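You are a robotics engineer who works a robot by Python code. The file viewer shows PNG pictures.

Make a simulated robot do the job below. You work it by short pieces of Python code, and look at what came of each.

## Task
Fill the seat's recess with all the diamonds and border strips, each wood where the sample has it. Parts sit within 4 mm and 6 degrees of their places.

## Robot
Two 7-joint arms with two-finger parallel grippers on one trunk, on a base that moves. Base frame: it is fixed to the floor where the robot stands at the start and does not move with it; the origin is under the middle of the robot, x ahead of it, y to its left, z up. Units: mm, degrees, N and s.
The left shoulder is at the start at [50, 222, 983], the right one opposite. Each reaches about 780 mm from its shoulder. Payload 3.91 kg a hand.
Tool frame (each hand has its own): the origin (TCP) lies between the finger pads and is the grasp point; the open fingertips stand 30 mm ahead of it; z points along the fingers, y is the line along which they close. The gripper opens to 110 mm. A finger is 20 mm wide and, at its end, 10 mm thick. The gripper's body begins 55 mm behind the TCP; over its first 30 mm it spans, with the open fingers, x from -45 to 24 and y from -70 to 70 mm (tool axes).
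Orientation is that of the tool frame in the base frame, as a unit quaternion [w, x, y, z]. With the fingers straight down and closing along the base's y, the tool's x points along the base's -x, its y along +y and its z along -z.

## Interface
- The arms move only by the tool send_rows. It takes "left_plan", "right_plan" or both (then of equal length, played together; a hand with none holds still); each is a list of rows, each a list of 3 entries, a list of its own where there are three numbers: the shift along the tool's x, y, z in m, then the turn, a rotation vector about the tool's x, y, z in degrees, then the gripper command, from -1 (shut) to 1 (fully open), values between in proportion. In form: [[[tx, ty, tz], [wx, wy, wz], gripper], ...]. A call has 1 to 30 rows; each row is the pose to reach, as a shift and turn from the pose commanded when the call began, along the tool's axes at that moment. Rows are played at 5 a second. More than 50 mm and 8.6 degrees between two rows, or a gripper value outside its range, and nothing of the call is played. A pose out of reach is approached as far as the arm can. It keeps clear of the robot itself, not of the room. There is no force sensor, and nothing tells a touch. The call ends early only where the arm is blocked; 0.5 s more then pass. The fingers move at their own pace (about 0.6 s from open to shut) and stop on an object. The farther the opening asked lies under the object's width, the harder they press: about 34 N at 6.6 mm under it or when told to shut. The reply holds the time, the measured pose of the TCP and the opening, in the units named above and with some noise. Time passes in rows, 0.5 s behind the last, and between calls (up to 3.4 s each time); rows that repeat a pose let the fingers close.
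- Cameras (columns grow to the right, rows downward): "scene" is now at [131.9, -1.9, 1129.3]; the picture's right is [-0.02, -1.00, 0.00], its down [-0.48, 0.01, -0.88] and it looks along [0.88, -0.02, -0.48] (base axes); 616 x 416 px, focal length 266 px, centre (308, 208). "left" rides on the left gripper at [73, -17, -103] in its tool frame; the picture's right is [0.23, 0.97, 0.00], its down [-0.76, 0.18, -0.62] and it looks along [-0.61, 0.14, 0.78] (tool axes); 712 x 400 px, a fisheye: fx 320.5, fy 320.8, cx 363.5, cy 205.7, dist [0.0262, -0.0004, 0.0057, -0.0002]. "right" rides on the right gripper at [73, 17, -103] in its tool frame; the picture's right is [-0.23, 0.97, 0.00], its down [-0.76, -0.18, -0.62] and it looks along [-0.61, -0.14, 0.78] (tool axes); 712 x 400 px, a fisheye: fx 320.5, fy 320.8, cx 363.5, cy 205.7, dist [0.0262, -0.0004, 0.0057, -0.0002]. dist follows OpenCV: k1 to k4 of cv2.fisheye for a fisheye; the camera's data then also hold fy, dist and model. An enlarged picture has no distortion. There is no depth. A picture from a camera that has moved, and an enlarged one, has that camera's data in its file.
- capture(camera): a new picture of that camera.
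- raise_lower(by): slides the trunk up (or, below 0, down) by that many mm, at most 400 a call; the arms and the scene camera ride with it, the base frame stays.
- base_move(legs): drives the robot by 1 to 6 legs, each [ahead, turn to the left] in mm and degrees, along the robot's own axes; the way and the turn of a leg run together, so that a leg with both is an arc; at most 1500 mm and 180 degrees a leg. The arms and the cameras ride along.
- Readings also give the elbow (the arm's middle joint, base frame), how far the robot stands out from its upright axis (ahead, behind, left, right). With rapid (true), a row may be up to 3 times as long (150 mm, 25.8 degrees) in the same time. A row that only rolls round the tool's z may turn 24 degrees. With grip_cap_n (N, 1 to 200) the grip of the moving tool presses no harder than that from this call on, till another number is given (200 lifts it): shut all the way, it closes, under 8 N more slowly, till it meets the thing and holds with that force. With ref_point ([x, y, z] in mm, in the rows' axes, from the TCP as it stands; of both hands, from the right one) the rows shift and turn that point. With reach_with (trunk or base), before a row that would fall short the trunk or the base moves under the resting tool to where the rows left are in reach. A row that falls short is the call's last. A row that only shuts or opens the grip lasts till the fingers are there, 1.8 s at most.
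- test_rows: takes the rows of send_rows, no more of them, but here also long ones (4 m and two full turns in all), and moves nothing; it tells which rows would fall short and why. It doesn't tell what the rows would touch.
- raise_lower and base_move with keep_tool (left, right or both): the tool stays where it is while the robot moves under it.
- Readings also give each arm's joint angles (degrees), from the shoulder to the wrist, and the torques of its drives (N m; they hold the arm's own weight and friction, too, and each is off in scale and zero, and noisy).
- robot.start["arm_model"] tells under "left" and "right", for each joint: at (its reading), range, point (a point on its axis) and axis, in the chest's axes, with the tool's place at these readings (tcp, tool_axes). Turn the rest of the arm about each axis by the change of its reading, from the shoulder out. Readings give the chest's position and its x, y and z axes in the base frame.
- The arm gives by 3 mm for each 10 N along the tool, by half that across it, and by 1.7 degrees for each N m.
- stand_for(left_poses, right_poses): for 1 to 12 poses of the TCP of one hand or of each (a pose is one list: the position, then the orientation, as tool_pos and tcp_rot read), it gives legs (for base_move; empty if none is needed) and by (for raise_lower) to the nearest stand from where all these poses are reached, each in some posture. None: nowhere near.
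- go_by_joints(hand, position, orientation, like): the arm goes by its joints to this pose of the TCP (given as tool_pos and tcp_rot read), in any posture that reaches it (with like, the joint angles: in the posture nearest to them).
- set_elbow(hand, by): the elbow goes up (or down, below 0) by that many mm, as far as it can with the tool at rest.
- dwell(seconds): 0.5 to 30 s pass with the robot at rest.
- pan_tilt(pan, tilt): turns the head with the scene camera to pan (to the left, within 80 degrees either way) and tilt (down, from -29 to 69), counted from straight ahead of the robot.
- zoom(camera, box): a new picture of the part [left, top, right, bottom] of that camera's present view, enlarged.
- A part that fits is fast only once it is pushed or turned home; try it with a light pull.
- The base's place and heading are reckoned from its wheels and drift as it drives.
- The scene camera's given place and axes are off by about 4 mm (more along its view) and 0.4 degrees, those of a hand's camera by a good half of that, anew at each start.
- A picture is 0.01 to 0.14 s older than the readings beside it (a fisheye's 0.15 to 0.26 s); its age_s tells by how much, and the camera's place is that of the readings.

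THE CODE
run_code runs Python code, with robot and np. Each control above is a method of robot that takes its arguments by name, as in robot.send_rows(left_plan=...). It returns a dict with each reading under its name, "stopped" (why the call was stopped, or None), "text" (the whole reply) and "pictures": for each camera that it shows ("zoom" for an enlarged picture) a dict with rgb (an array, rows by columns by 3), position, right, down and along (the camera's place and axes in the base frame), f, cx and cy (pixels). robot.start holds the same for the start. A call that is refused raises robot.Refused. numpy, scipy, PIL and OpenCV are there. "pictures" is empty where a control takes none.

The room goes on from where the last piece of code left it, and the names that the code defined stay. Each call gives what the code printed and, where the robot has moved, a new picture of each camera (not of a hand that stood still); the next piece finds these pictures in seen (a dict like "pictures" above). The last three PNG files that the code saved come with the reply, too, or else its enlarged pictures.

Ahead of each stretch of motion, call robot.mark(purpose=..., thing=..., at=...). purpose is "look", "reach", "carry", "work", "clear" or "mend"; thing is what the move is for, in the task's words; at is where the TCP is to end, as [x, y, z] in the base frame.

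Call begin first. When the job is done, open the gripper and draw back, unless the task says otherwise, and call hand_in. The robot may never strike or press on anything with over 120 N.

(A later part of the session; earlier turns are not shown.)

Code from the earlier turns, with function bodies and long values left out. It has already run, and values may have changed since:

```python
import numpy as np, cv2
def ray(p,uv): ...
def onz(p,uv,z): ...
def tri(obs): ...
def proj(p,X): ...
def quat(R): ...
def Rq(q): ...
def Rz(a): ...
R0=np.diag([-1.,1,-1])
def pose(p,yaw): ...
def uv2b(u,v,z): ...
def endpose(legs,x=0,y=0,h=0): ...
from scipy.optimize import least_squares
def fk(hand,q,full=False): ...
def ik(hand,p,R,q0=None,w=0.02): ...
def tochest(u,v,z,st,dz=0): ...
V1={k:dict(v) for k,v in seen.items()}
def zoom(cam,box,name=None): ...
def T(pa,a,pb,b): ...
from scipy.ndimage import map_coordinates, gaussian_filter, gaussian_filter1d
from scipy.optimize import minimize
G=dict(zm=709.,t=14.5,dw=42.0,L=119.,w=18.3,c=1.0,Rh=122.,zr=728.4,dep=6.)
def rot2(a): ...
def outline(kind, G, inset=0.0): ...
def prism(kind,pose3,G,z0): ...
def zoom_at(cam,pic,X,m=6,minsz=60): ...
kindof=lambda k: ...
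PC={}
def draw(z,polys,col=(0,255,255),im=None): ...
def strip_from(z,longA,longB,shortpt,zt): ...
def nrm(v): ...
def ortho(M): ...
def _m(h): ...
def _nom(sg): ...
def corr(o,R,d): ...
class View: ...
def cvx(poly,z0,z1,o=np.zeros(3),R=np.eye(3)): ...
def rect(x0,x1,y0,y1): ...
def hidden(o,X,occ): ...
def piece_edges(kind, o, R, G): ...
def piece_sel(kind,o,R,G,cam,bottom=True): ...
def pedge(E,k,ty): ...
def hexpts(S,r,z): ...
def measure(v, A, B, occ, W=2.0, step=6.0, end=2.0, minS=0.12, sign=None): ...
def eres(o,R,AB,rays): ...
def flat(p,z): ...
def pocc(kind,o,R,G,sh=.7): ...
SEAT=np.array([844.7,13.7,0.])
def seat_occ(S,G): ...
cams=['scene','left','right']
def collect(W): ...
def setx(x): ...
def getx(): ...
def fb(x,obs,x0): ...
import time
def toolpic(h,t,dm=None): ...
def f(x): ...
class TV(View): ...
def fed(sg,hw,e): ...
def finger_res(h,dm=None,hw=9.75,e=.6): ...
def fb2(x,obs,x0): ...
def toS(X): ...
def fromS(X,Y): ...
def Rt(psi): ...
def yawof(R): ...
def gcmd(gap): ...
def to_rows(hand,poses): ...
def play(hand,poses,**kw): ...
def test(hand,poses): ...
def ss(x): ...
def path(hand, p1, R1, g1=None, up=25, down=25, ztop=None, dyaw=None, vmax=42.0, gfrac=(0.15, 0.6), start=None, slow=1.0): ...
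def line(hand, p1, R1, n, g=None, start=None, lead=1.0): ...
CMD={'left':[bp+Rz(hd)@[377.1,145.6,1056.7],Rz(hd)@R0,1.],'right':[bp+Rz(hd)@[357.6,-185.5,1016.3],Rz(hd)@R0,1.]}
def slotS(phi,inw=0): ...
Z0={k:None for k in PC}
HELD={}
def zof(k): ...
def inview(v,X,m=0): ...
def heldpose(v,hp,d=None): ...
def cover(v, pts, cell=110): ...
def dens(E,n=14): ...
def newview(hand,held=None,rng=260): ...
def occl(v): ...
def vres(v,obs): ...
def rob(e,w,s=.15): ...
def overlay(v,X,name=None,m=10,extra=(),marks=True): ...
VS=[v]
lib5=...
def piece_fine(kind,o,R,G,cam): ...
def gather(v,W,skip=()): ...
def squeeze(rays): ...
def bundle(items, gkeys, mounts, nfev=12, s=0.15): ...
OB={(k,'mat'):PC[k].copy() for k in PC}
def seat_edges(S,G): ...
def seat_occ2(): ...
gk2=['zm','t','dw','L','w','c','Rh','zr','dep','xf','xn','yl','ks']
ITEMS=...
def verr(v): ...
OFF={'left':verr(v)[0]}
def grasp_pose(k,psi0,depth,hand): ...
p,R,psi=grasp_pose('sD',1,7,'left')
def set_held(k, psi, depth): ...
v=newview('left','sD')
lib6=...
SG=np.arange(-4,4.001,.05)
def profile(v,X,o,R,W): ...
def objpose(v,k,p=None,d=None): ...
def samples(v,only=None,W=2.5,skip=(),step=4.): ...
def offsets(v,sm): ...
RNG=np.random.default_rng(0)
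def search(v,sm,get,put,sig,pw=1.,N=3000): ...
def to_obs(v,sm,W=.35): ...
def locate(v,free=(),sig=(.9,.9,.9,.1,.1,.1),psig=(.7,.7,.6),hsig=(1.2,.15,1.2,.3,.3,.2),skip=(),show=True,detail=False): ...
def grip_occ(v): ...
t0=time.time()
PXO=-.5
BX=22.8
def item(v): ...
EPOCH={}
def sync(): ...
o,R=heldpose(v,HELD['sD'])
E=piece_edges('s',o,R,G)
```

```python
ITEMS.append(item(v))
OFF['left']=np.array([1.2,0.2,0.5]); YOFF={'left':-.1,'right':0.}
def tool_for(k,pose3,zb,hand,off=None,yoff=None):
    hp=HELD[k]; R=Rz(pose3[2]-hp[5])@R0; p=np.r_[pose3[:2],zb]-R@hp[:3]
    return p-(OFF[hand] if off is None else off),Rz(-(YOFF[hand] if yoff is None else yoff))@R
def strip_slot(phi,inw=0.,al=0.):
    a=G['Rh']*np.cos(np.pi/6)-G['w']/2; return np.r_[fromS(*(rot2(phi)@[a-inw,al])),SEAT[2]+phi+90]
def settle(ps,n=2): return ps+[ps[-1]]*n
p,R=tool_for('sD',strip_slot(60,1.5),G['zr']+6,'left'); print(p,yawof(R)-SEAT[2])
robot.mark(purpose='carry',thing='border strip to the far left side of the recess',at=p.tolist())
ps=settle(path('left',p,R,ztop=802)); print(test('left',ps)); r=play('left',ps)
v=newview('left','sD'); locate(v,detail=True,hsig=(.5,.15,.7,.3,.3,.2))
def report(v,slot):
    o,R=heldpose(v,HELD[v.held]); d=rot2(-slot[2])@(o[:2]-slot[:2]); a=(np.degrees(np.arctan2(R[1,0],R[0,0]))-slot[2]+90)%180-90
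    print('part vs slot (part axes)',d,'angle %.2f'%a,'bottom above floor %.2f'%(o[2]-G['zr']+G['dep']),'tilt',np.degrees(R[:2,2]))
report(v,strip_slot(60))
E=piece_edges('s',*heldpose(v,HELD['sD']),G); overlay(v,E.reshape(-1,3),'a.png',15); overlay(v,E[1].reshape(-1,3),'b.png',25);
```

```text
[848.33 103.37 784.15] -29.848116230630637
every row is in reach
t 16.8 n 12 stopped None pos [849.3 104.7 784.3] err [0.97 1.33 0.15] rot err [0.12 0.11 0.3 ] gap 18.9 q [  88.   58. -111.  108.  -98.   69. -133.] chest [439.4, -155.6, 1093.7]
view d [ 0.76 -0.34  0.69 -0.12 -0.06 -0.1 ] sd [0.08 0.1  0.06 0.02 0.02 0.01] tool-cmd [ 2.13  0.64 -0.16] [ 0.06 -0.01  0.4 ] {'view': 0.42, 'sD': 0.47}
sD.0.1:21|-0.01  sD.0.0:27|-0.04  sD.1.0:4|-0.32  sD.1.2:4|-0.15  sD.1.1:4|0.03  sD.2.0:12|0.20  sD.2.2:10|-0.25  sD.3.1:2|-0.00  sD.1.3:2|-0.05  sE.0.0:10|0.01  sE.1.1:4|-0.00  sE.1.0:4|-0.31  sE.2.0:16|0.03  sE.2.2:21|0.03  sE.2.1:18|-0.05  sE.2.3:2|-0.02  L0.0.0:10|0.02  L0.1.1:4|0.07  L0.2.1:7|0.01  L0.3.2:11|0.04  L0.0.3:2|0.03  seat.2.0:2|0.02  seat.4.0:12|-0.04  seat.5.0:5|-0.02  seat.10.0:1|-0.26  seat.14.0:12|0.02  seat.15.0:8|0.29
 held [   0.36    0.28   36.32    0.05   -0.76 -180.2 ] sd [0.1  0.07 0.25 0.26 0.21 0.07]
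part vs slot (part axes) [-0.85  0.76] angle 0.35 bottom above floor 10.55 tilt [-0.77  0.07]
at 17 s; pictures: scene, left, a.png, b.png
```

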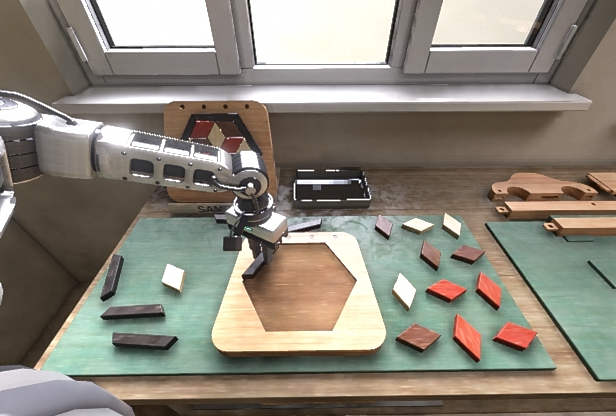

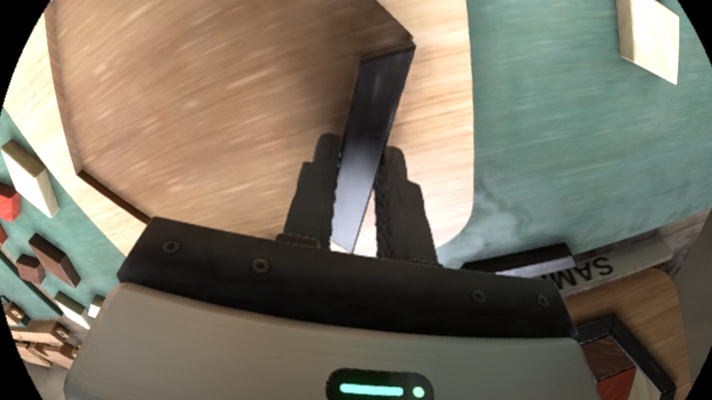

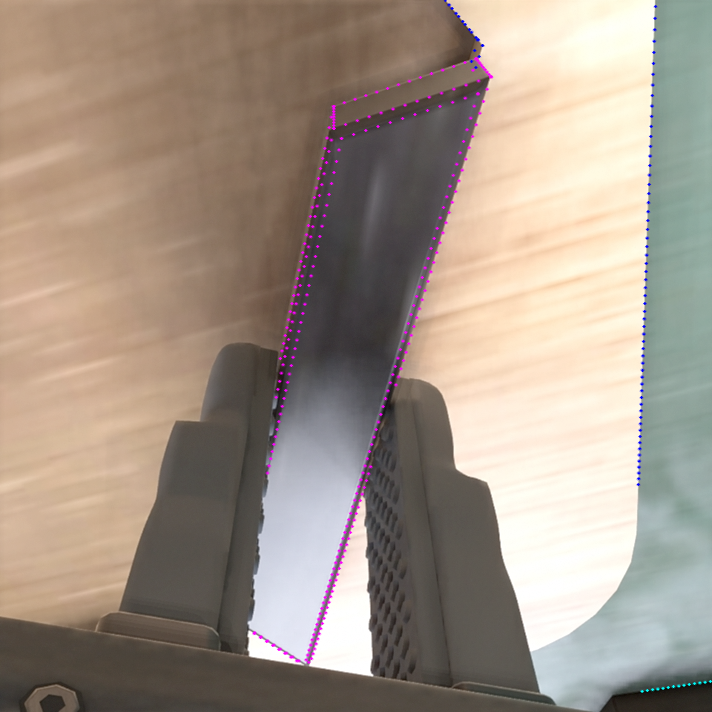

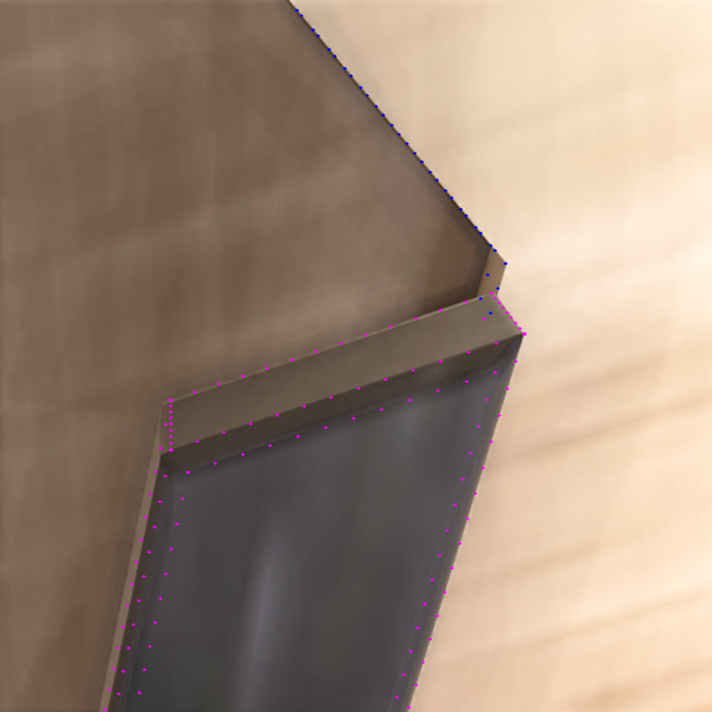

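```python
k='sD'
def getq(): return np.r_[HELD[k],G['w'],G['c'],G['L']]
def putq(x): HELD[k]=np.array(x[:6]); G['w'],G['c'],G['L']=x[6:9]
vg=ITEMS[-1][0]
for vv in (vg,v,vg,v):
    sm=samples(vv,[k]); q=search(vv,sm,getq,putq,[.3,.15,.5,.2,.3,.1,.4,.15,.05]); print(q,getq())
sm=samples(v,['seat']); print([(a['s']) for a in sm if 6<=a['s']<12])
def putd(x): G['dep']=x[0]
print(search(v,sm,lambda:[G['dep']],putd,[1.5]),G['dep'])
E=piece_edges('s',*heldpose(v,HELD['sD']),G); overlay(v,E[1].reshape(-1,3),'b.png',25);
SE=seat_edges(SEAT,G); overlay(v,np.array([SE[5,0],SE[5].mean(0),SE[11,0]]),'a.png',12); overlay(v,E[3].reshape(-1,3),'c.png',20);
```

```text
0.41300703783240433 [   0.4     0.11   36.39    0.03   -0.65 -180.18   19.68    1.53  118.03]
0.4748532871276087 [   0.36    0.14   36.07    0.05   -0.81 -180.15   19.69    1.57  118.03]
0.4360489910212735 [   0.4     0.12   36.24   -0.12   -0.74 -180.12   19.74    1.61  118.01]
0.47965470431197843 [   0.32    0.13   36.08   -0.1    -0.85 -180.1    19.76    1.67  118.01]
[10, 10, 10, 10, 10, 10, 10, 10, 10, 10, 10, 10, 10, 11, 11, 11, 11, 11, 11]
0.47449104474840353 7.539358010204242
at 17 s; pictures: b.png, a.png, c.png
```

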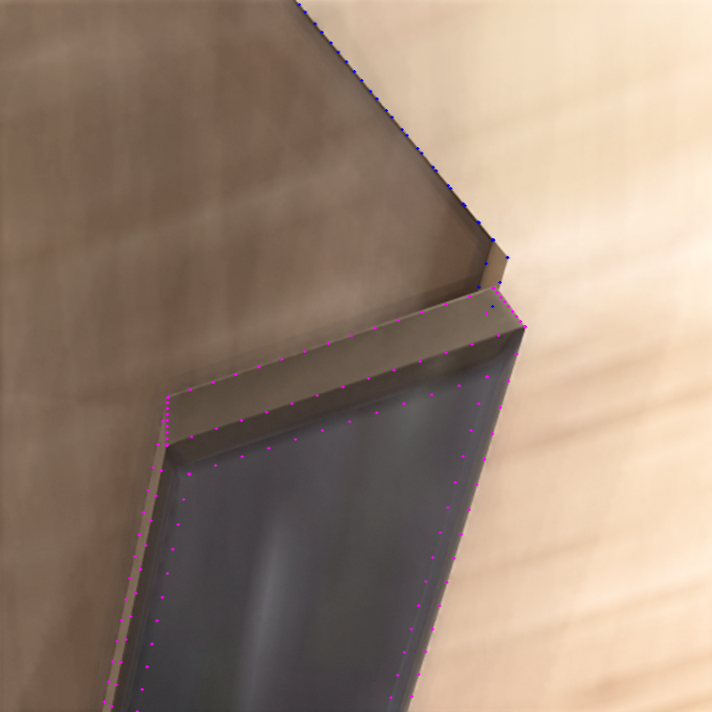

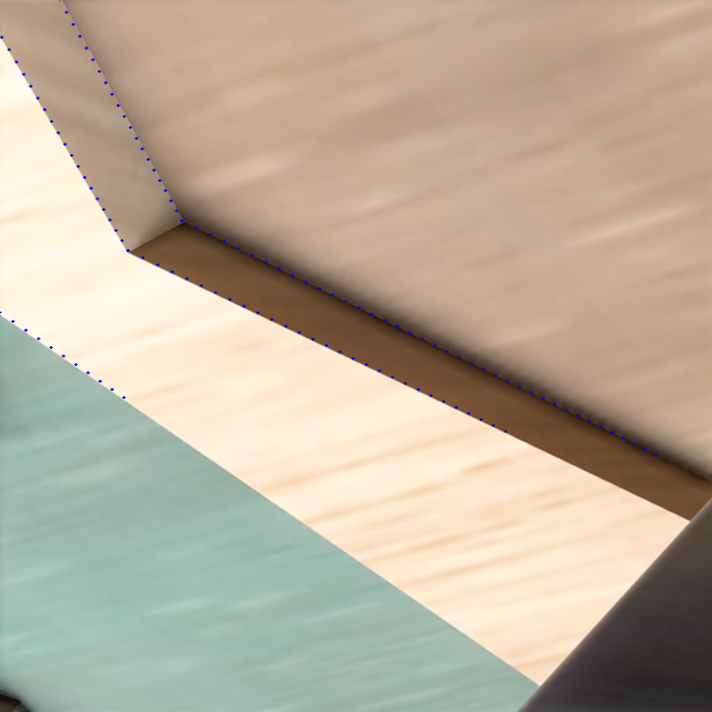

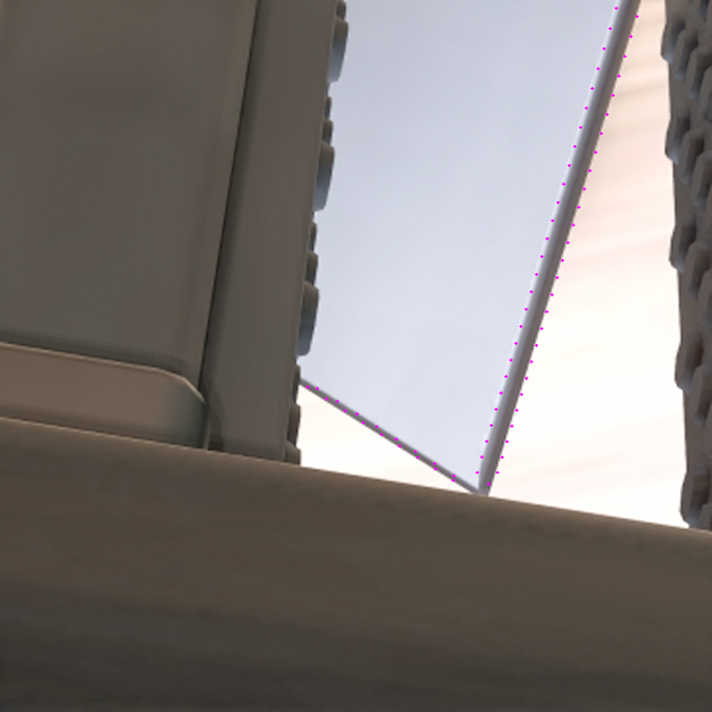

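```python
G['c']=1.3; G['c2']=1.1; G['w']=19.6
def piece_edges(kind,o,R,G):
    f=outline(kind,G); i=outline(kind,G,G['c']); t=G['t']; E=np.zeros((4,4,2,3)); j=[1,2,3,0]; zc=t-G['c2']
    E[:,0,0,:2]=i; E[:,0,1,:2]=i[j]; E[:,0,:,2]=t
    E[:,1,0,:2]=f; E[:,1,1,:2]=f[j]; E[:,1,:,2]=zc
    E[:,2,0,:2]=f; E[:,2,1,:2]=f[j]
    E[:,3,0,:2]=f; E[:,3,1,:2]=f; E[:,3,1,2]=zc
    return E@R.T+o
src=('def squeeze'+lib5.split('def squeeze')[1]).replace("r.append(v.d/[.7,.7,.7,.08,.08,.08])","r.append(v.d/getattr(v,'sig',[.7,.7,.7,.08,.08,.08]))")
src=src.replace("pri[blocks[key]]=1/np.array([3,1,3,1,1,1.])","pri[blocks[key]]=1/np.array([3,.2,3,.15,.15,.2]); xp[blocks[key]][[1,3,4]]=0").replace("grp=group_columns(M);","grp=group_columns(M); xp=x0.copy();").replace("(x-x0)*pri","(x-xp)*pri").replace("rows.append((key,sd,ty,w*ww,ry))","rows.append((key,sd,ty,w*ww*(.5 if key!='seat' and ty==0 else 1)*(.1 if ty==4 or (key=='seat' and 6<=sd<12 and i<3) else 1),ry))")
exec(src); gk2=['zm','t','dw','L','w','c','c2','Rh','zr','dep','xf','xn','yl','ks']
ITEMS=ITEMS[:3]
def refresh(vv):
    global Z0
    sv=dict(Z0); Z0.update(vv.Z0); vv.obs=to_obs(vv,samples(vv,W=1.),.4); I=item(vv); Z0.update(sv); return I
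HELD['sD'][[1,3,4]]=0
locate(vg,hsig=(.5,.1,1,.05,.05,.1),show=False); locate(v,hsig=(.5,.1,1,.05,.05,.1),show=False)
for it in range(2):
    I=[refresh(x) for x in (VS[0],vg,v)]; I[2][2]['sD']=I[1][2]['sD']
    bundle(ITEMS+I,gk2,cams); sync(); HELD['sD']=OB[I[1][2]['sD']].copy(); print(HELD['sD'],heldpose(vg,HELD['sD'])[0],v.d,vg.d)
for vv in (VS[0],vg,v):
    sv=dict(Z0); Z0.update(vv.Z0); print('  '.join(f"{k}.{s}.{ty}:{len(e)}|{np.median(e):.2f}" for (k,s,ty,w,_),e in zip(vv.obs,vres(vv,vv.obs)))); Z0.update(sv)
report(v,strip_slot(60)); print(verr(v))
E=piece_edges('s',*heldpose(v,HELD['sD']),G); overlay(v,E[1].reshape(-1,3),'b.png',25); overlay(v,E[3].reshape(-1,3),'c.png',20);
```

```text
rms 0.3 {'zm': '717.76(0.65)', 't': '16.21(0.18)', 'dw': '40.98(0.09)', 'L': '118.03(0.28)', 'w': '19.33(0.11)', 'c': '1.34(0.11)', 'c2': '1.47(0.16)', 'Rh': '119.22(0.18)', 'zr': '742.70(0.61)', 'dep': '7.69(0.25)', 'xf': '135.11(0.25)', 'xn': '135.18(0.25)', 'yl': '145.00(0.22)', 'ks': '8.72(0.09)'} [838.59  12.14  23.49]
scene [ 1.47 -2.19  1.66  0.18 -0.1   0.01] [0.93 0.91 0.88 0.1  0.1  0.09]
left [ 2.39 -0.44 -4.54  0.08 -0.    0.08] [0.21 0.3  0.29 0.07 0.07 0.07]
right [ 0.59 -0.47  1.53  0.21 -0.1   0.2 ] [0.27 0.33 0.28 0.1  0.09 0.08]
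[   0.73    0.03   35.37    0.02    0.01 -180.02] [856.94 305.12 717.86] [ 0.48 -0.09  0.41 -0.01 -0.04 -0.04] [ 0.39 -0.47 -0.18  0.01 -0.   -0.01]
rms 0.32 {'zm': '717.87(0.65)', 't': '16.16(0.17)', 'dw': '40.97(0.09)', 'L': '117.85(0.31)', 'w': '19.32(0.11)', 'c': '1.32(0.10)', 'c2': '1.44(0.15)', 'Rh': '119.20(0.18)', 'zr': '742.74(0.61)', 'dep': '7.66(0.26)', 'xf': '135.10(0.24)', 'xn': '135.15(0.25)', 'yl': '144.99(0.22)', 'ks': '8.71(0.09)'} [838.6   12.11  23.48]
scene [ 1.43 -2.27  1.7   0.17 -0.1   0.01] [0.93 0.91 0.88 0.1  0.1  0.09]
left [ 2.4  -0.45 -4.55  0.08 -0.01  0.07] [0.21 0.3  0.29 0.07 0.07 0.07]
right [ 0.59 -0.47  1.54  0.21 -0.1   0.2 ] [0.27 0.32 0.28 0.1  0.09 0.08]
[   0.8     0.01   35.24    0.01   -0.02 -179.99] [856.88 305.09 718.01] [ 0.42 -0.08  0.4  -0.02 -0.03 -0.03] [ 0.4  -0.46 -0.19  0.01  0.   -0.02]
sA.0.0:21|0.01  sA.2.0:12|0.06  sA.2.2:18|0.13  sA.2.1:18|-0.14  sA.3.0:4|-0.01  sA.3.2:4|0.06  sA.3.1:4|-0.20  sA.0.3:2|0.07  sD.0.1:14|0.06  sD.0.0:7|0.25  sD.1.1:4|0.01  sD.2.0:1|0.08  sD.2.2:18|0.04  sD.3.1:4|0.17  sE.0.0:15|-0.25  sE.2.0:14|0.07  sE.2.2:18|-0.12  sE.2.1:15|-0.10  sE.3.1:4|0.01  sE.3.0:4|-0.23  sE.3.3:2|0.08  L0.0.3:2|-0.01  seat.0.0:1|0.09  seat.1.0:3|0.05  seat.12.0:9|-0.02  seat.14.0:1|0.18
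sA.0.0:17|0.08  sA.2.0:11|-0.02  sA.2.2:20|0.09  sA.2.1:18|-0.20  sA.3.0:4|-0.00  sA.3.2:4|0.07  sA.3.1:4|-0.14  sA.0.3:2|0.16  sD.0.1:27|0.06  sD.0.0:23|-0.18  sD.1.0:4|0.21  sD.1.2:4|-0.14  sD.1.1:4|0.03  sD.2.0:11|-0.10  sD.2.2:9|0.05  sD.3.1:2|-0.30  sD.1.3:2|0.02  sE.2.0:7|0.21  sE.2.2:19|0.04  sE.2.1:16|-0.04  sE.3.1:1|-0.07  sE.3.3:2|0.04  L0.0.1:1|-0.10  L0.3.0:1|0.36  L0.3.2:2|-0.11  L0.3.1:2|0.10  L0.0.3:2|-0.01  seat.12.0:4|0.02  seat.14.0:2|0.02
sD.0.1:27|0.03  sD.0.0:27|-0.01  sD.1.0:4|-0.18  sD.1.2:4|-0.31  sD.1.1:4|0.04  sD.2.0:12|-0.06  sD.2.2:9|0.06  sD.3.1:2|0.00  sD.1.3:2|-0.09  sE.0.0:10|-0.04  sE.1.1:4|0.01  sE.1.0:4|-0.26  sE.2.0:16|0.09  sE.2.2:21|0.03  sE.2.1:18|-0.15  sE.2.3:2|-0.04  L0.0.0:10|0.08  L0.1.1:4|0.04  L0.1.0:1|0.39  L0.2.2:4|-0.35  L0.2.1:7|0.03  L0.3.0:10|-0.27  L0.3.2:11|0.12  L0.0.3:2|0.05  seat.2.0:2|0.00  seat.4.0:12|-0.01  seat.5.0:4|-0.20  seat.10.0:9|0.01  seat.11.0:6|-0.01  seat.14.0:12|0.04  seat.15.0:10|0.15
part vs slot (part axes) [-0.42  1.17] angle 0.52 bottom above floor 13.93 tilt [ 0.08 -0.1 ]
(array([2.02, 0.35, 0.09]), array([0.11, 0.09, 0.37]))
at 17 s; pictures: b.png, c.png
```

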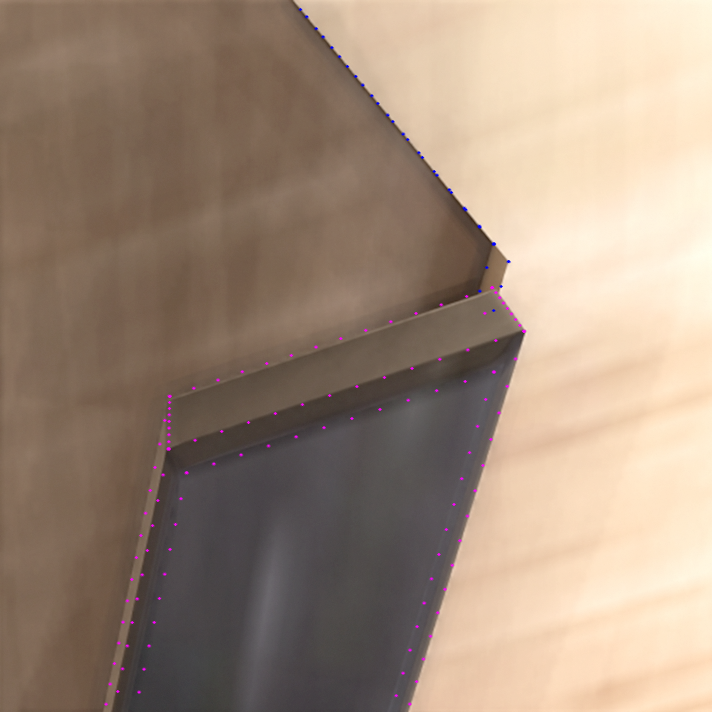

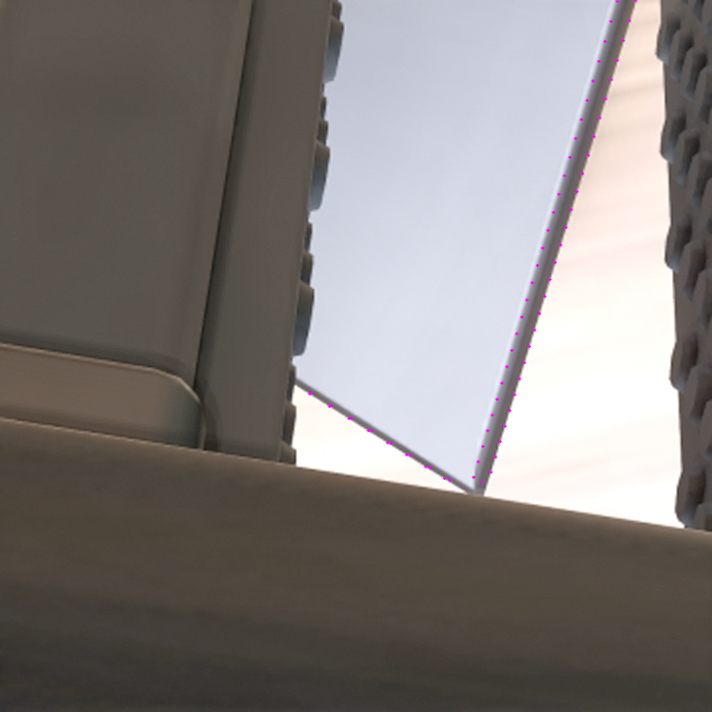

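```python
ITEMS+=I; VS+=[vg,v]
def servo(v,pose3,zb):
    e,rv=verr(v); return tool_for(v.held,pose3,zb,v.cam,off=e,yoff=rv[2])
zb=G['zr']-(HELD['sD'][2]-30)+1.1
p,R=servo(v,strip_slot(60,1.1),zb)
robot.mark(purpose='carry',thing='border strip down into the recess',at=p.tolist())
r=play('left',settle(line('left',p,R,4,lead=.5)))
HS=(.4,.1,.4,.1,.1,.15)
v=newview('left','sD'); locate(v,detail=True,hsig=HS); report(v,strip_slot(60))
E=piece_edges('s',*heldpose(v,HELD['sD']),G); overlay(v,E[1].reshape(-1,3),'b.png',25);
```

```text
t 18.1 n 6 stopped None pos [847.9 103.6 774.2] err [0.04 0.05 0.46] rot err [ 0.12  0.11 -0.1 ] gap 18.9 q [  88.   58. -114.  108.  -99.   66. -134.] chest [439.6, -156.3, 1094.3]
view d [ 1.    0.24  0.31 -0.05 -0.09 -0.05] sd [0.08 0.1  0.05 0.02 0.02 0.01] tool-cmd [ 0.46 -0.25  0.07] [ 0.06 -0.08 -0.05] {'view': 0.42, 'sD': 0.41}
sD.0.1:27|0.02  sD.0.0:27|0.01  sD.1.0:4|-0.16  sD.1.2:4|-0.09  sD.1.1:4|0.07  sD.2.0:13|0.03  sD.2.2:9|0.08  sD.3.1:2|-0.03  sD.1.3:2|-0.10  sE.0.0:4|-0.00  sE.1.1:4|0.00  sE.1.0:4|-0.23  sE.2.0:10|0.04  sE.2.2:21|0.02  sE.2.1:12|-0.18  sE.2.3:2|-0.05  L0.0.0:7|0.04  L0.2.2:7|-0.30  L0.2.1:9|0.14  L0.3.0:4|-0.29  L0.3.2:11|0.06  L0.0.3:2|-0.03  seat.1.0:9|0.07  seat.2.0:2|0.02  seat.4.0:12|-0.02  seat.5.0:1|-0.23  seat.10.0:7|0.02  seat.11.0:3|-0.05  seat.14.0:12|0.11  seat.15.0:9|0.09
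 held [   0.81    0.04   35.1     0.01   -0.01 -180.03] sd [0.07 0.04 0.17 0.09 0.09 0.06]
part vs slot (part axes) [1.45 1.79] angle -0.45 bottom above floor 3.64 tilt [-0.09 -0.04]
at 18 s; pictures: scene, left, b.png
```

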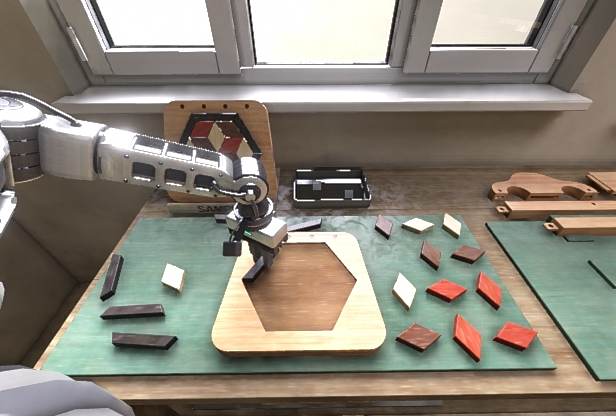

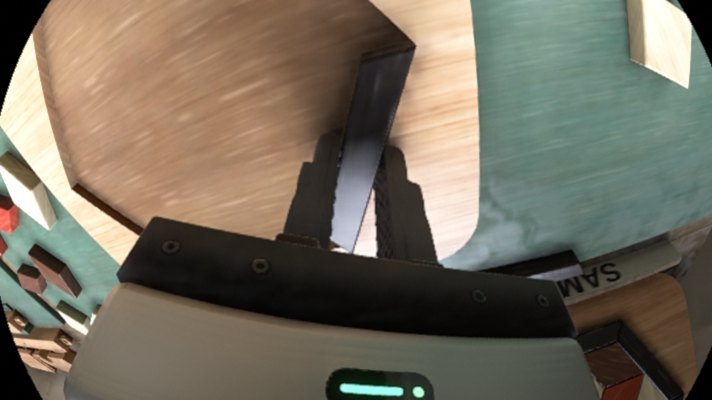

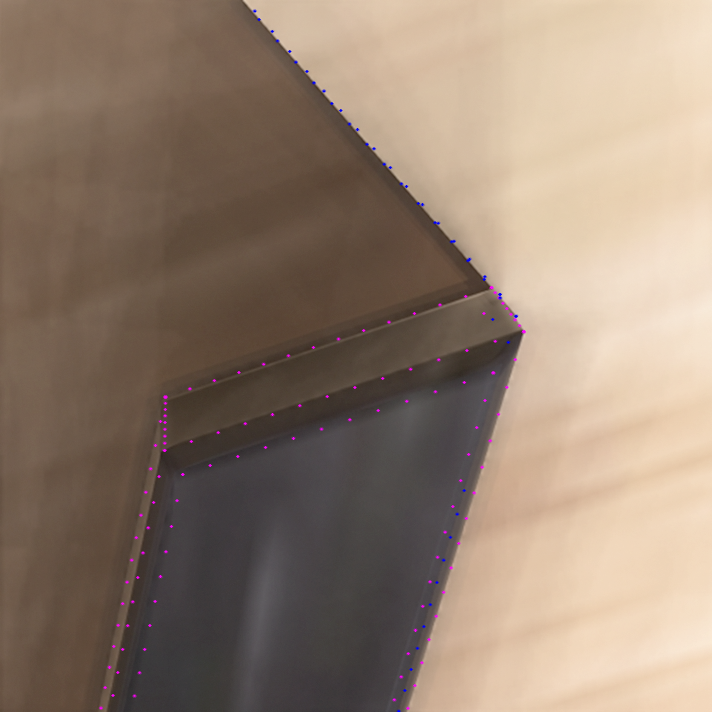

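```python
def pocc2(kind,o,R,G): return [cvx(outline(kind,G,-.3),-.3,G['t']-G['c2']+.2,o,R),cvx(outline(kind,G,G['c']-.4),0,G['t']+.05,o,R)]
def occl(v,self_=None):
    oc=grip_occ(v)+seat_occ2(); o=v.tool()[0]
    for k in PC:
        po=objpose(v,k)
        if np.linalg.norm(po[0][:2]-o[:2])>330: continue
        oc+=[pocc(kindof(k),*po,G)] if k==self_ or self_ is None else pocc2(kindof(k),*po,G)
    return oc
src='def samples'+lib6.split('def samples')[1].split('def offsets')[0]
src=src.replace("oc=occl(v); ","OC={}; ").replace("        Ln=np.linalg.norm(B-A);","        oc=OC[k] if k in OC else OC.setdefault(k,occl(v,k))\n        Ln=np.linalg.norm(B-A);")
exec(src)
locate(v,hsig=HS); report(v,strip_slot(60))
p,R=servo(v,strip_slot(60,0),zb)
robot.mark(purpose='carry',thing='border strip against the wall of the recess',at=p.tolist())
r=play('left',settle(line('left',p,R,2)))
v=newview('left','sD'); locate(v,detail=True,hsig=HS); report(v,strip_slot(60))
E=piece_edges('s',*heldpose(v,HELD['sD']),G); overlay(v,E[1].reshape(-1,3),'b.png',25);
```

```text
view d [ 1.14  0.25  0.32 -0.05 -0.11 -0.05] sd [0.09 0.13 0.07 0.03 0.02 0.01] tool-cmd [ 0.47 -0.15  0.07] [ 0.04 -0.08 -0.06] {'view': 0.42, 'sD': 0.41}
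 held [   0.82    0.05   35.09    0.01   -0.01 -180.03] sd [0.07 0.04 0.17 0.09 0.09 0.06]
part vs slot (part axes) [1.46 1.69] angle -0.47 bottom above floor 3.66 tilt [-0.09 -0.03]
t 19.0 n 4 stopped None pos [849.1 104.9 774.3] err [-0.45 -0.19  0.69] rot err [ 0.    0.   -0.11] gap 18.9 q [  88.   58. -114.  107.  -99.   66. -134.] chest [439.4, -156.3, 1094.3]
view d [ 0.06 -1.3  -1.46 -0.04  0.06 -0.11] sd [0.08 0.12 0.06 0.03 0.02 0.01] tool-cmd [-0.21 -0.39 -0.26] [ 0.02 -0.01  0.  ] {'view': 0.43, 'sD': 0.41}
sD.0.1:27|0.00  sD.0.0:27|-0.02  sD.1.0:4|-0.19  sD.1.2:4|-0.32  sD.1.1:4|0.05  sD.2.0:12|-0.01  sD.2.2:9|0.05  sD.3.1:2|-0.02  sD.1.3:2|-0.13  sE.0.0:3|-0.00  sE.1.1:4|0.01  sE.1.0:4|-0.21  sE.2.0:9|0.04  sE.2.2:20|0.03  sE.2.1:11|-0.15  sE.2.3:2|-0.07  L0.0.0:7|0.04  L0.1.0:1|0.37  L0.2.2:5|-0.31  L0.2.1:9|0.10  L0.3.0:8|-0.27  L0.3.2:11|0.11  L0.0.3:2|0.02  seat.2.0:2|0.06  seat.4.0:11|-0.05  seat.5.0:1|-0.25  seat.10.0:6|0.00  seat.11.0:3|-0.09  seat.14.0:12|0.04  seat.15.0:9|0.06
 held [   0.83    0.03   35.12    0.01   -0.01 -180.06] sd [0.07 0.04 0.17 0.09 0.09 0.06]
part vs slot (part axes) [0.65 0.31] angle 0.03 bottom above floor 3.16 tilt [-0.02 -0.02]
at 19 s; pictures: scene, b.png
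```

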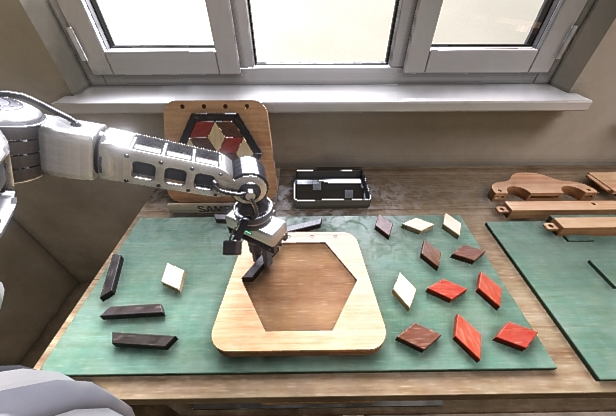

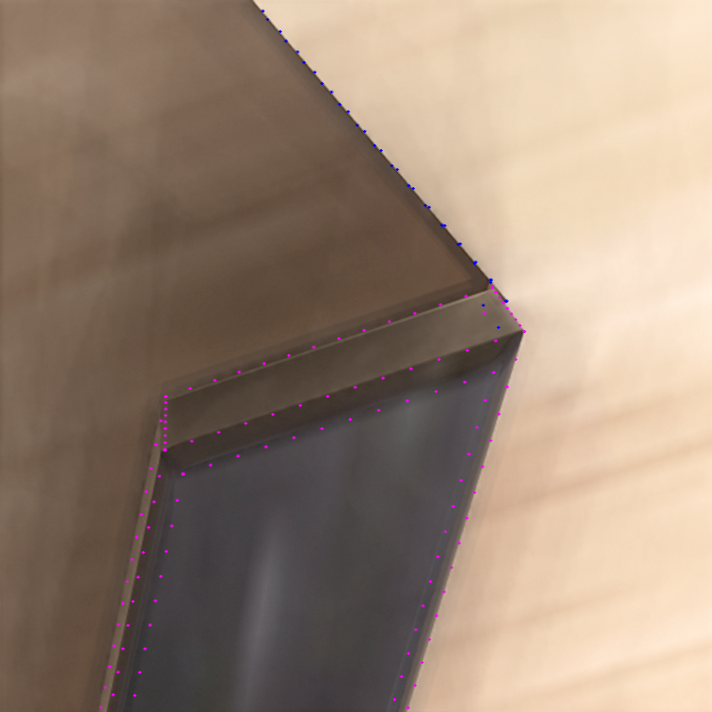

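```python
ITEMS.append(item(v)); VS.append(v)
def release(v,gap):
    k=v.held; h=v.cam; o,R=heldpose(v,HELD[k]); PC[k]=np.r_[o[:2],np.degrees(np.arctan2(R[1,0],R[0,0]))]; Z0[k]='in'
    p,R,g=CMD[h]; robot.mark(purpose='clear',thing='laid '+nameof(k),at=(p+[0,0,25]).tolist())
    return play(h,[(p,R,gcmd(gap))])
def nameof(k): return {'s':'border strip','L':'light diamond','R':'red diamond','B':'brown diamond'}[k[0]]
def pick(k,psi0,depth,hand,gap,ztop=799,cap=20,show=True):
    p,R,psi=grasp_pose(k,psi0,depth,hand); R=Rz(-YOFF[hand])@R
    ps=path(hand,p,R,gcmd(gap),ztop=ztop); ps+=[ps[-1],(p,R,-1.)]
    t=test(hand,ps); assert t=='every row is in reach',t
    robot.mark(purpose='reach',thing=nameof(k),at=p.tolist())
    r=play(hand,ps,grip_cap_n=cap); P0=PC[k].copy(); set_held(k,psi,depth)
    v=newview(hand,k); locate(v,hsig=(1.,.12,1.,.12,.12,.2)); o,R=heldpose(v,HELD[k]); print('part now',o,'was',P0,'mat',G['zm'])
    if show: overlay(v,piece_edges(kindof(k),o,R,G).reshape(-1,3),'a.png',8)
    return v
OFF['left']=np.array([.3,-.1,0]); YOFF['left']=0.
release(v,32)
v=pick('sA',16.4,6.5,'left',36)
```

```text
t 19.6 n 1 stopped None pos [849.2 105.  774.3] err [-0.35 -0.09  0.69] rot err [ 0.    0.   -0.11] gap 32.8 q [  88.   58. -114.  107.  -99.   66. -134.] chest [439.5, -156.2, 1094.3]
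t 23.3 n 14 stopped None pos [704.6 396.1 759.5] err [ 0.42 -1.55  1.97] rot err [ 0.14  0.29 -0.03] gap 18.9 q [  92.  103. -119.   97.  -94.   63. -144.] chest [439.1, -155.8, 1092.5]
view d [-0.27  0.23  0.62 -0.01  0.02 -0.  ] sd [0.26 0.29 0.31 0.09 0.09 0.09] tool-cmd [ 1.43 -1.14  1.49] [0.17 0.16 0.05] {'view': 0.46, 'sA': 0.32}
 held [   0.54    0.04   41.17   -0.      0.01 -179.94] sd [0.07 0.05 0.18 0.11 0.11 0.06]
part now [705.05 396.32 717.84] was [ 704.48  397.55 -140.1 ] mat 717.8679843102592
at 23 s; pictures: scene, left, a.png
```

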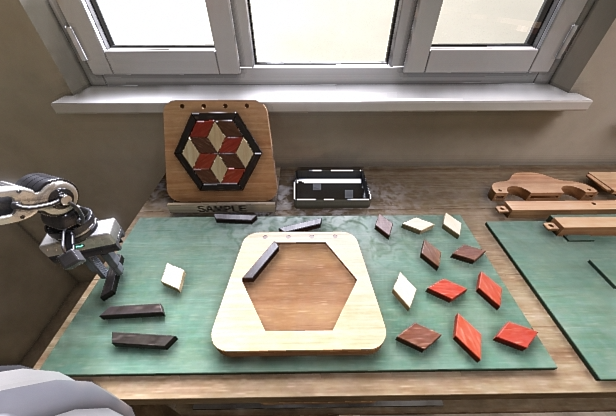

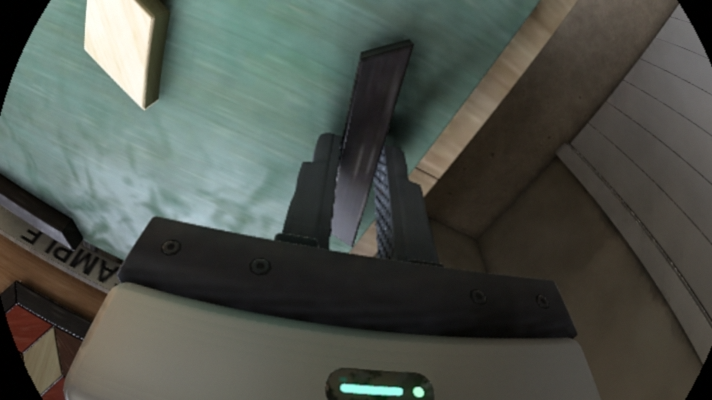

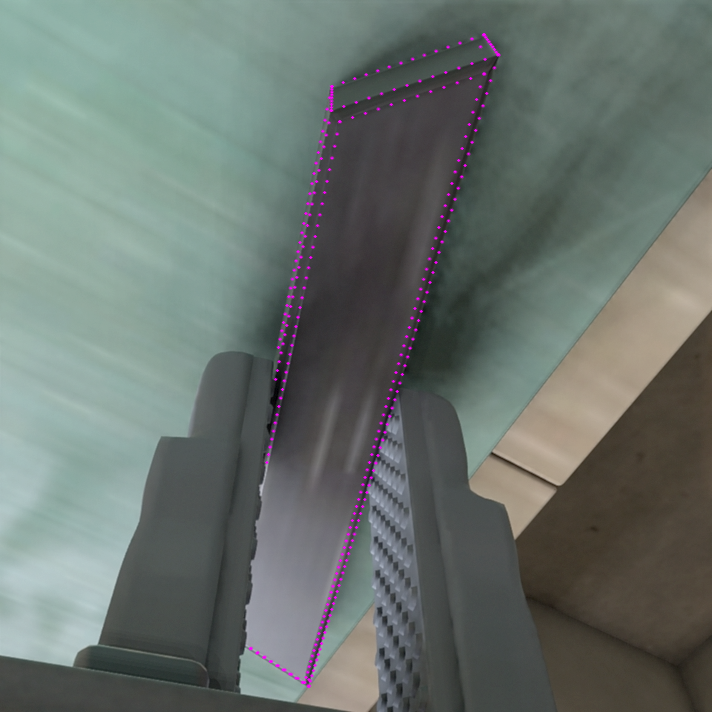

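```python
lib7=r'''
def poly(kind,p): return outline(kind,G)@rot2(p[2]).T+p[:2]
def sep(A,B):
    best=-1e9
    for P_,Q_ in ((A,B),(B,A)):
        e=np.roll(P_,-1,0)-P_; n=np.c_[e[:,1],-e[:,0]]/np.linalg.norm(e,axis=1)[:,None]
        best=max(best,((Q_@n.T).min(0)-(P_*n).sum(1)).max())
    return best
def gaps(k,p,wall=True):
    A=poly(kindof(k),p); out={j:sep(A,poly(kindof(j),PC[j])) for j in PC if j!=k and Z0[j]=='in'}
    if wall:
        for i in range(6): out['w%d'%i]=G['Rh']*np.cos(np.pi/6)-((A-SEAT[:2])@rot2(SEAT[2]+60*i)[:,0]).max()
    return out
def showgaps(k,p,lim=4): return {j:round(float(g),2) for j,g in gaps(k,p).items() if g<lim}
def entry(k,slot,want=1.6,rot=True):
    near=[j for j,g in gaps(k,slot).items() if g<12]; sc=np.array([1,1,1. if k[0]=='s' else 2.])
    P_=lambda x:slot+x[:3]*sc*[1,1,1 if rot else 0]
    r=minimize(lambda x:-x[3]+.012*(x[:3]**2).sum(),np.zeros(4),method='SLSQP',bounds=[(-7,7),(-7,7),(-2.5,2.5),(-5,want)],constraints=dict(type='ineq',fun=lambda x:np.array([gaps(k,P_(x))[j] for j in near])-x[3]))
    return P_(r.x),r.x[3]
def cur(v):
    o,R=heldpose(v,HELD[v.held]); return np.r_[o[:2],np.degrees(np.arctan2(R[1,0],R[0,0]))],o[2]
def zfloor(): return G['zr']-G['dep']
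def neigh(k,slot,lim=25): return [j for j,g in gaps(k,slot,False).items() if g<lim]
def look(hand,k,slot,free=None,detail=False,psig=(.4,.4,.3)):
    v=newview(hand,k); locate(v,free=neigh(k,slot) if free is None else free,hsig=HS,psig=psig,detail=detail); report(v,slot); print('gaps',showgaps(k,cur(v)[0])); return v
def carry(k,hand,pose3,zb,dyaw=None,ztop=None,tail=9):
    p,R=tool_for(k,pose3,zb,hand); zt=max(p[2]+tail+8,zfloor()+G['t']+18+HELD[k][2]) if ztop is None else ztop
    ps=path(hand,p+[0,0,tail],R,ztop=zt,dyaw=dyaw); g=ps[-1][2]
    ps+=[(p+[0,0,tail*f],R,g) for f in (.55,.22,0,0,0)]
    t=test(hand,ps); assert t=='every row is in reach',t
    robot.mark(purpose='carry',thing=nameof(k)+' to its place in the recess',at=p.tolist()); return play(hand,ps)
def nudge(v,pose3,zb,n,lead=.5,what='down into its place',gain=1.,hold=2):
    p,R=servo(v,pose3,zb); robot.mark(purpose='carry',thing=nameof(v.held)+' '+what,at=p.tolist())
    return play(v.cam,settle(line(v.cam,p,R,n,lead=lead),hold))
'''
exec(lib7)
slot=strip_slot(120); ent,cl=entry('sA',slot); print(rot2(-slot[2])@(ent-slot)[:2],ent[2]-slot[2],cl,showgaps('sA',ent))
carry('sA','left',ent,zfloor()+G['t']+4)
v=look('left','sA',ent,detail=True)
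E=piece_edges('s',*flat(PC['sD'],zfloor()),G); overlay(v,np.vstack([E.reshape(-1,3),piece_edges('s',*heldpose(v,HELD['sA']),G).reshape(-1,3)]),'a.png',5);
```

```text
[2.46 3.98] 2.5 1.4223921404062907 {'sD': 1.42, 'w1': 3.84, 'w2': 1.42, 'w3': 1.42}
t 27.0 n 18 stopped None pos [764.7  63.3 795.9] err [-0.47 -0.67 -0.5 ] rot err [-0.1  -0.05  0.02] gap 18.9 q [  88.   61. -112.  128. -107.   72.  -53.] chest [439.5, -154.3, 1096.3]
view d [-0.59  1.88 -0.01  0.04  0.05 -0.03] sd [0.08 0.13 0.04 0.03 0.02 0.01] tool-cmd [ 0.22 -1.13  0.53] [-0.   -0.1  -0.01] {'view': 0.39, 'sD': 0.39, 'sA': 0.41}
sA.0.1:28|0.00  sA.0.0:14|-0.06  sA.1.0:4|-0.01  sA.1.2:4|-0.12  sA.1.1:4|0.18  sA.2.0:12|-0.27  sA.2.2:10|0.15  sA.3.1:3|0.00  sA.1.3:2|-0.25  sB.0.2:13|-0.08  sB.0.1:4|0.33  sB.1.2:4|0.04  sB.1.1:1|0.03  sB.2.3:1|0.11  sC.0.0:27|-0.13  sC.0.2:28|-0.03  sC.0.1:25|0.10  sC.1.0:4|0.01  sC.2.1:23|0.03  sC.2.0:11|0.32  sC.3.2:4|0.02  sC.3.1:4|-0.02  sC.1.3:2|0.01  sC.3.3:2|-0.19  sD.2.2:8|-0.00  sD.2.1:2|-0.07  seat.0.0:8|-0.01  seat.2.0:3|0.03  seat.3.0:3|0.03  seat.5.0:13|-0.01  seat.6.0:2|-0.02  seat.11.0:6|-0.10  seat.12.0:6|0.02  seat.13.0:4|0.18  seat.14.0:6|0.02  seat.15.0:3|0.04
 moved sD [0.05 0.43 0.03]
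 held [   0.27    0.02   41.02   -0.01   -0.03 -179.98] sd [0.08 0.04 0.16 0.1  0.09 0.06]
part vs slot (part axes) [0.59 0.6 ] angle -0.05 bottom above floor 20.84 tilt [-0.11 -0.02]
gaps {'sD': 1.84, 'w2': 2.09, 'w3': 1.23}
at 27 s; pictures: scene, left, a.png
```

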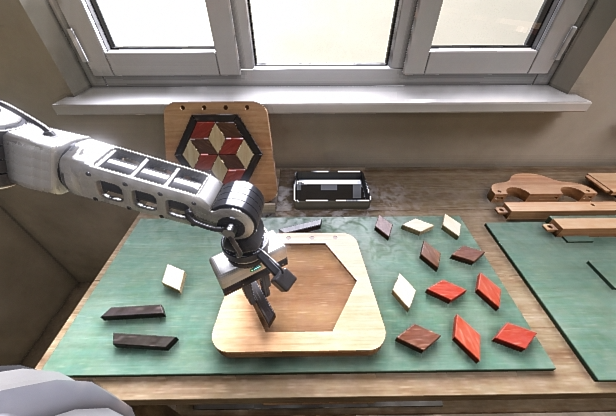

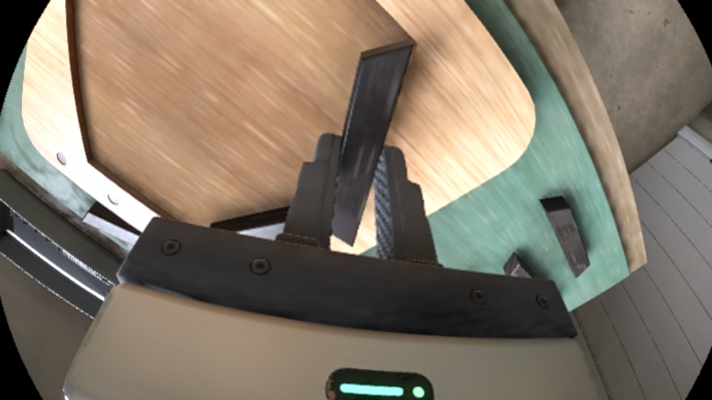

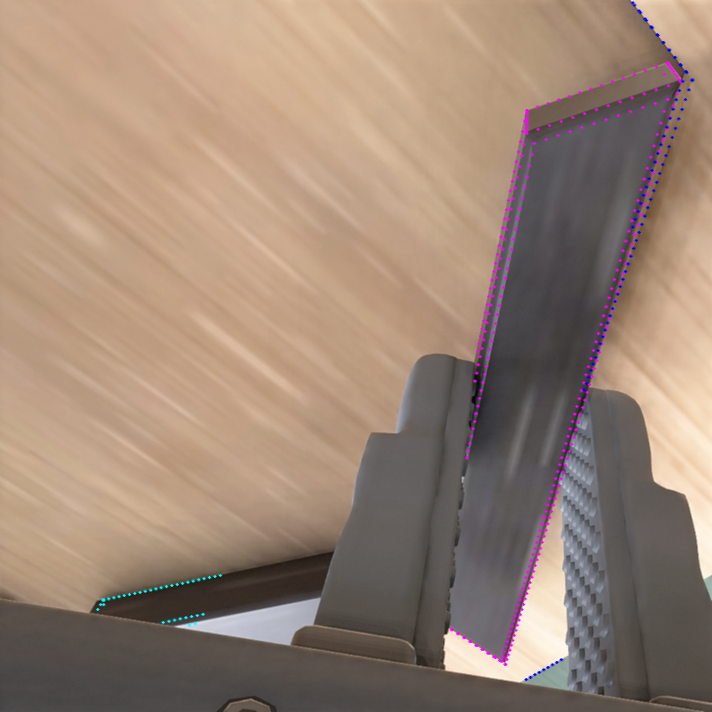

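```python
ITEMS.append(item(v)); VS.append(v)
nudge(v,ent,zfloor()+.8,5)
v=look('left','sA',ent,free=[])
```

```text
t 28.5 n 7 stopped None pos [764.9  63.  776.3] err [-0.17 -1.79 -0.06] rot err [-0.1  -0.05 -0.18] gap 18.9 q [  85.   60. -114.  126. -110.   69.  -53.] chest [439.4, -154.3, 1096.3]
view d [ 0.31 -0.29 -0.39  0.02 -0.01 -0.04] sd [0.09 0.17 0.06 0.05 0.02 0.01] tool-cmd [ 0.59 -1.14  0.84] [-0.05 -0.06 -0.13] {'view': 0.38, 'sA': 0.31}
 held [   0.39    0.05   40.86   -0.02   -0.06 -180.17] sd [0.06 0.05 0.17 0.1  0.09 0.07]
part vs slot (part axes) [-0.07  0.33] angle -0.30 bottom above floor 1.27 tilt [-0.08 -0.02]
gaps {'sD': 1.31, 'w2': 2.06, 'w3': 1.54}
at 29 s; pictures: scene, left, 274_zoom.png, 275_zoom.png, 276_zoom.png
```

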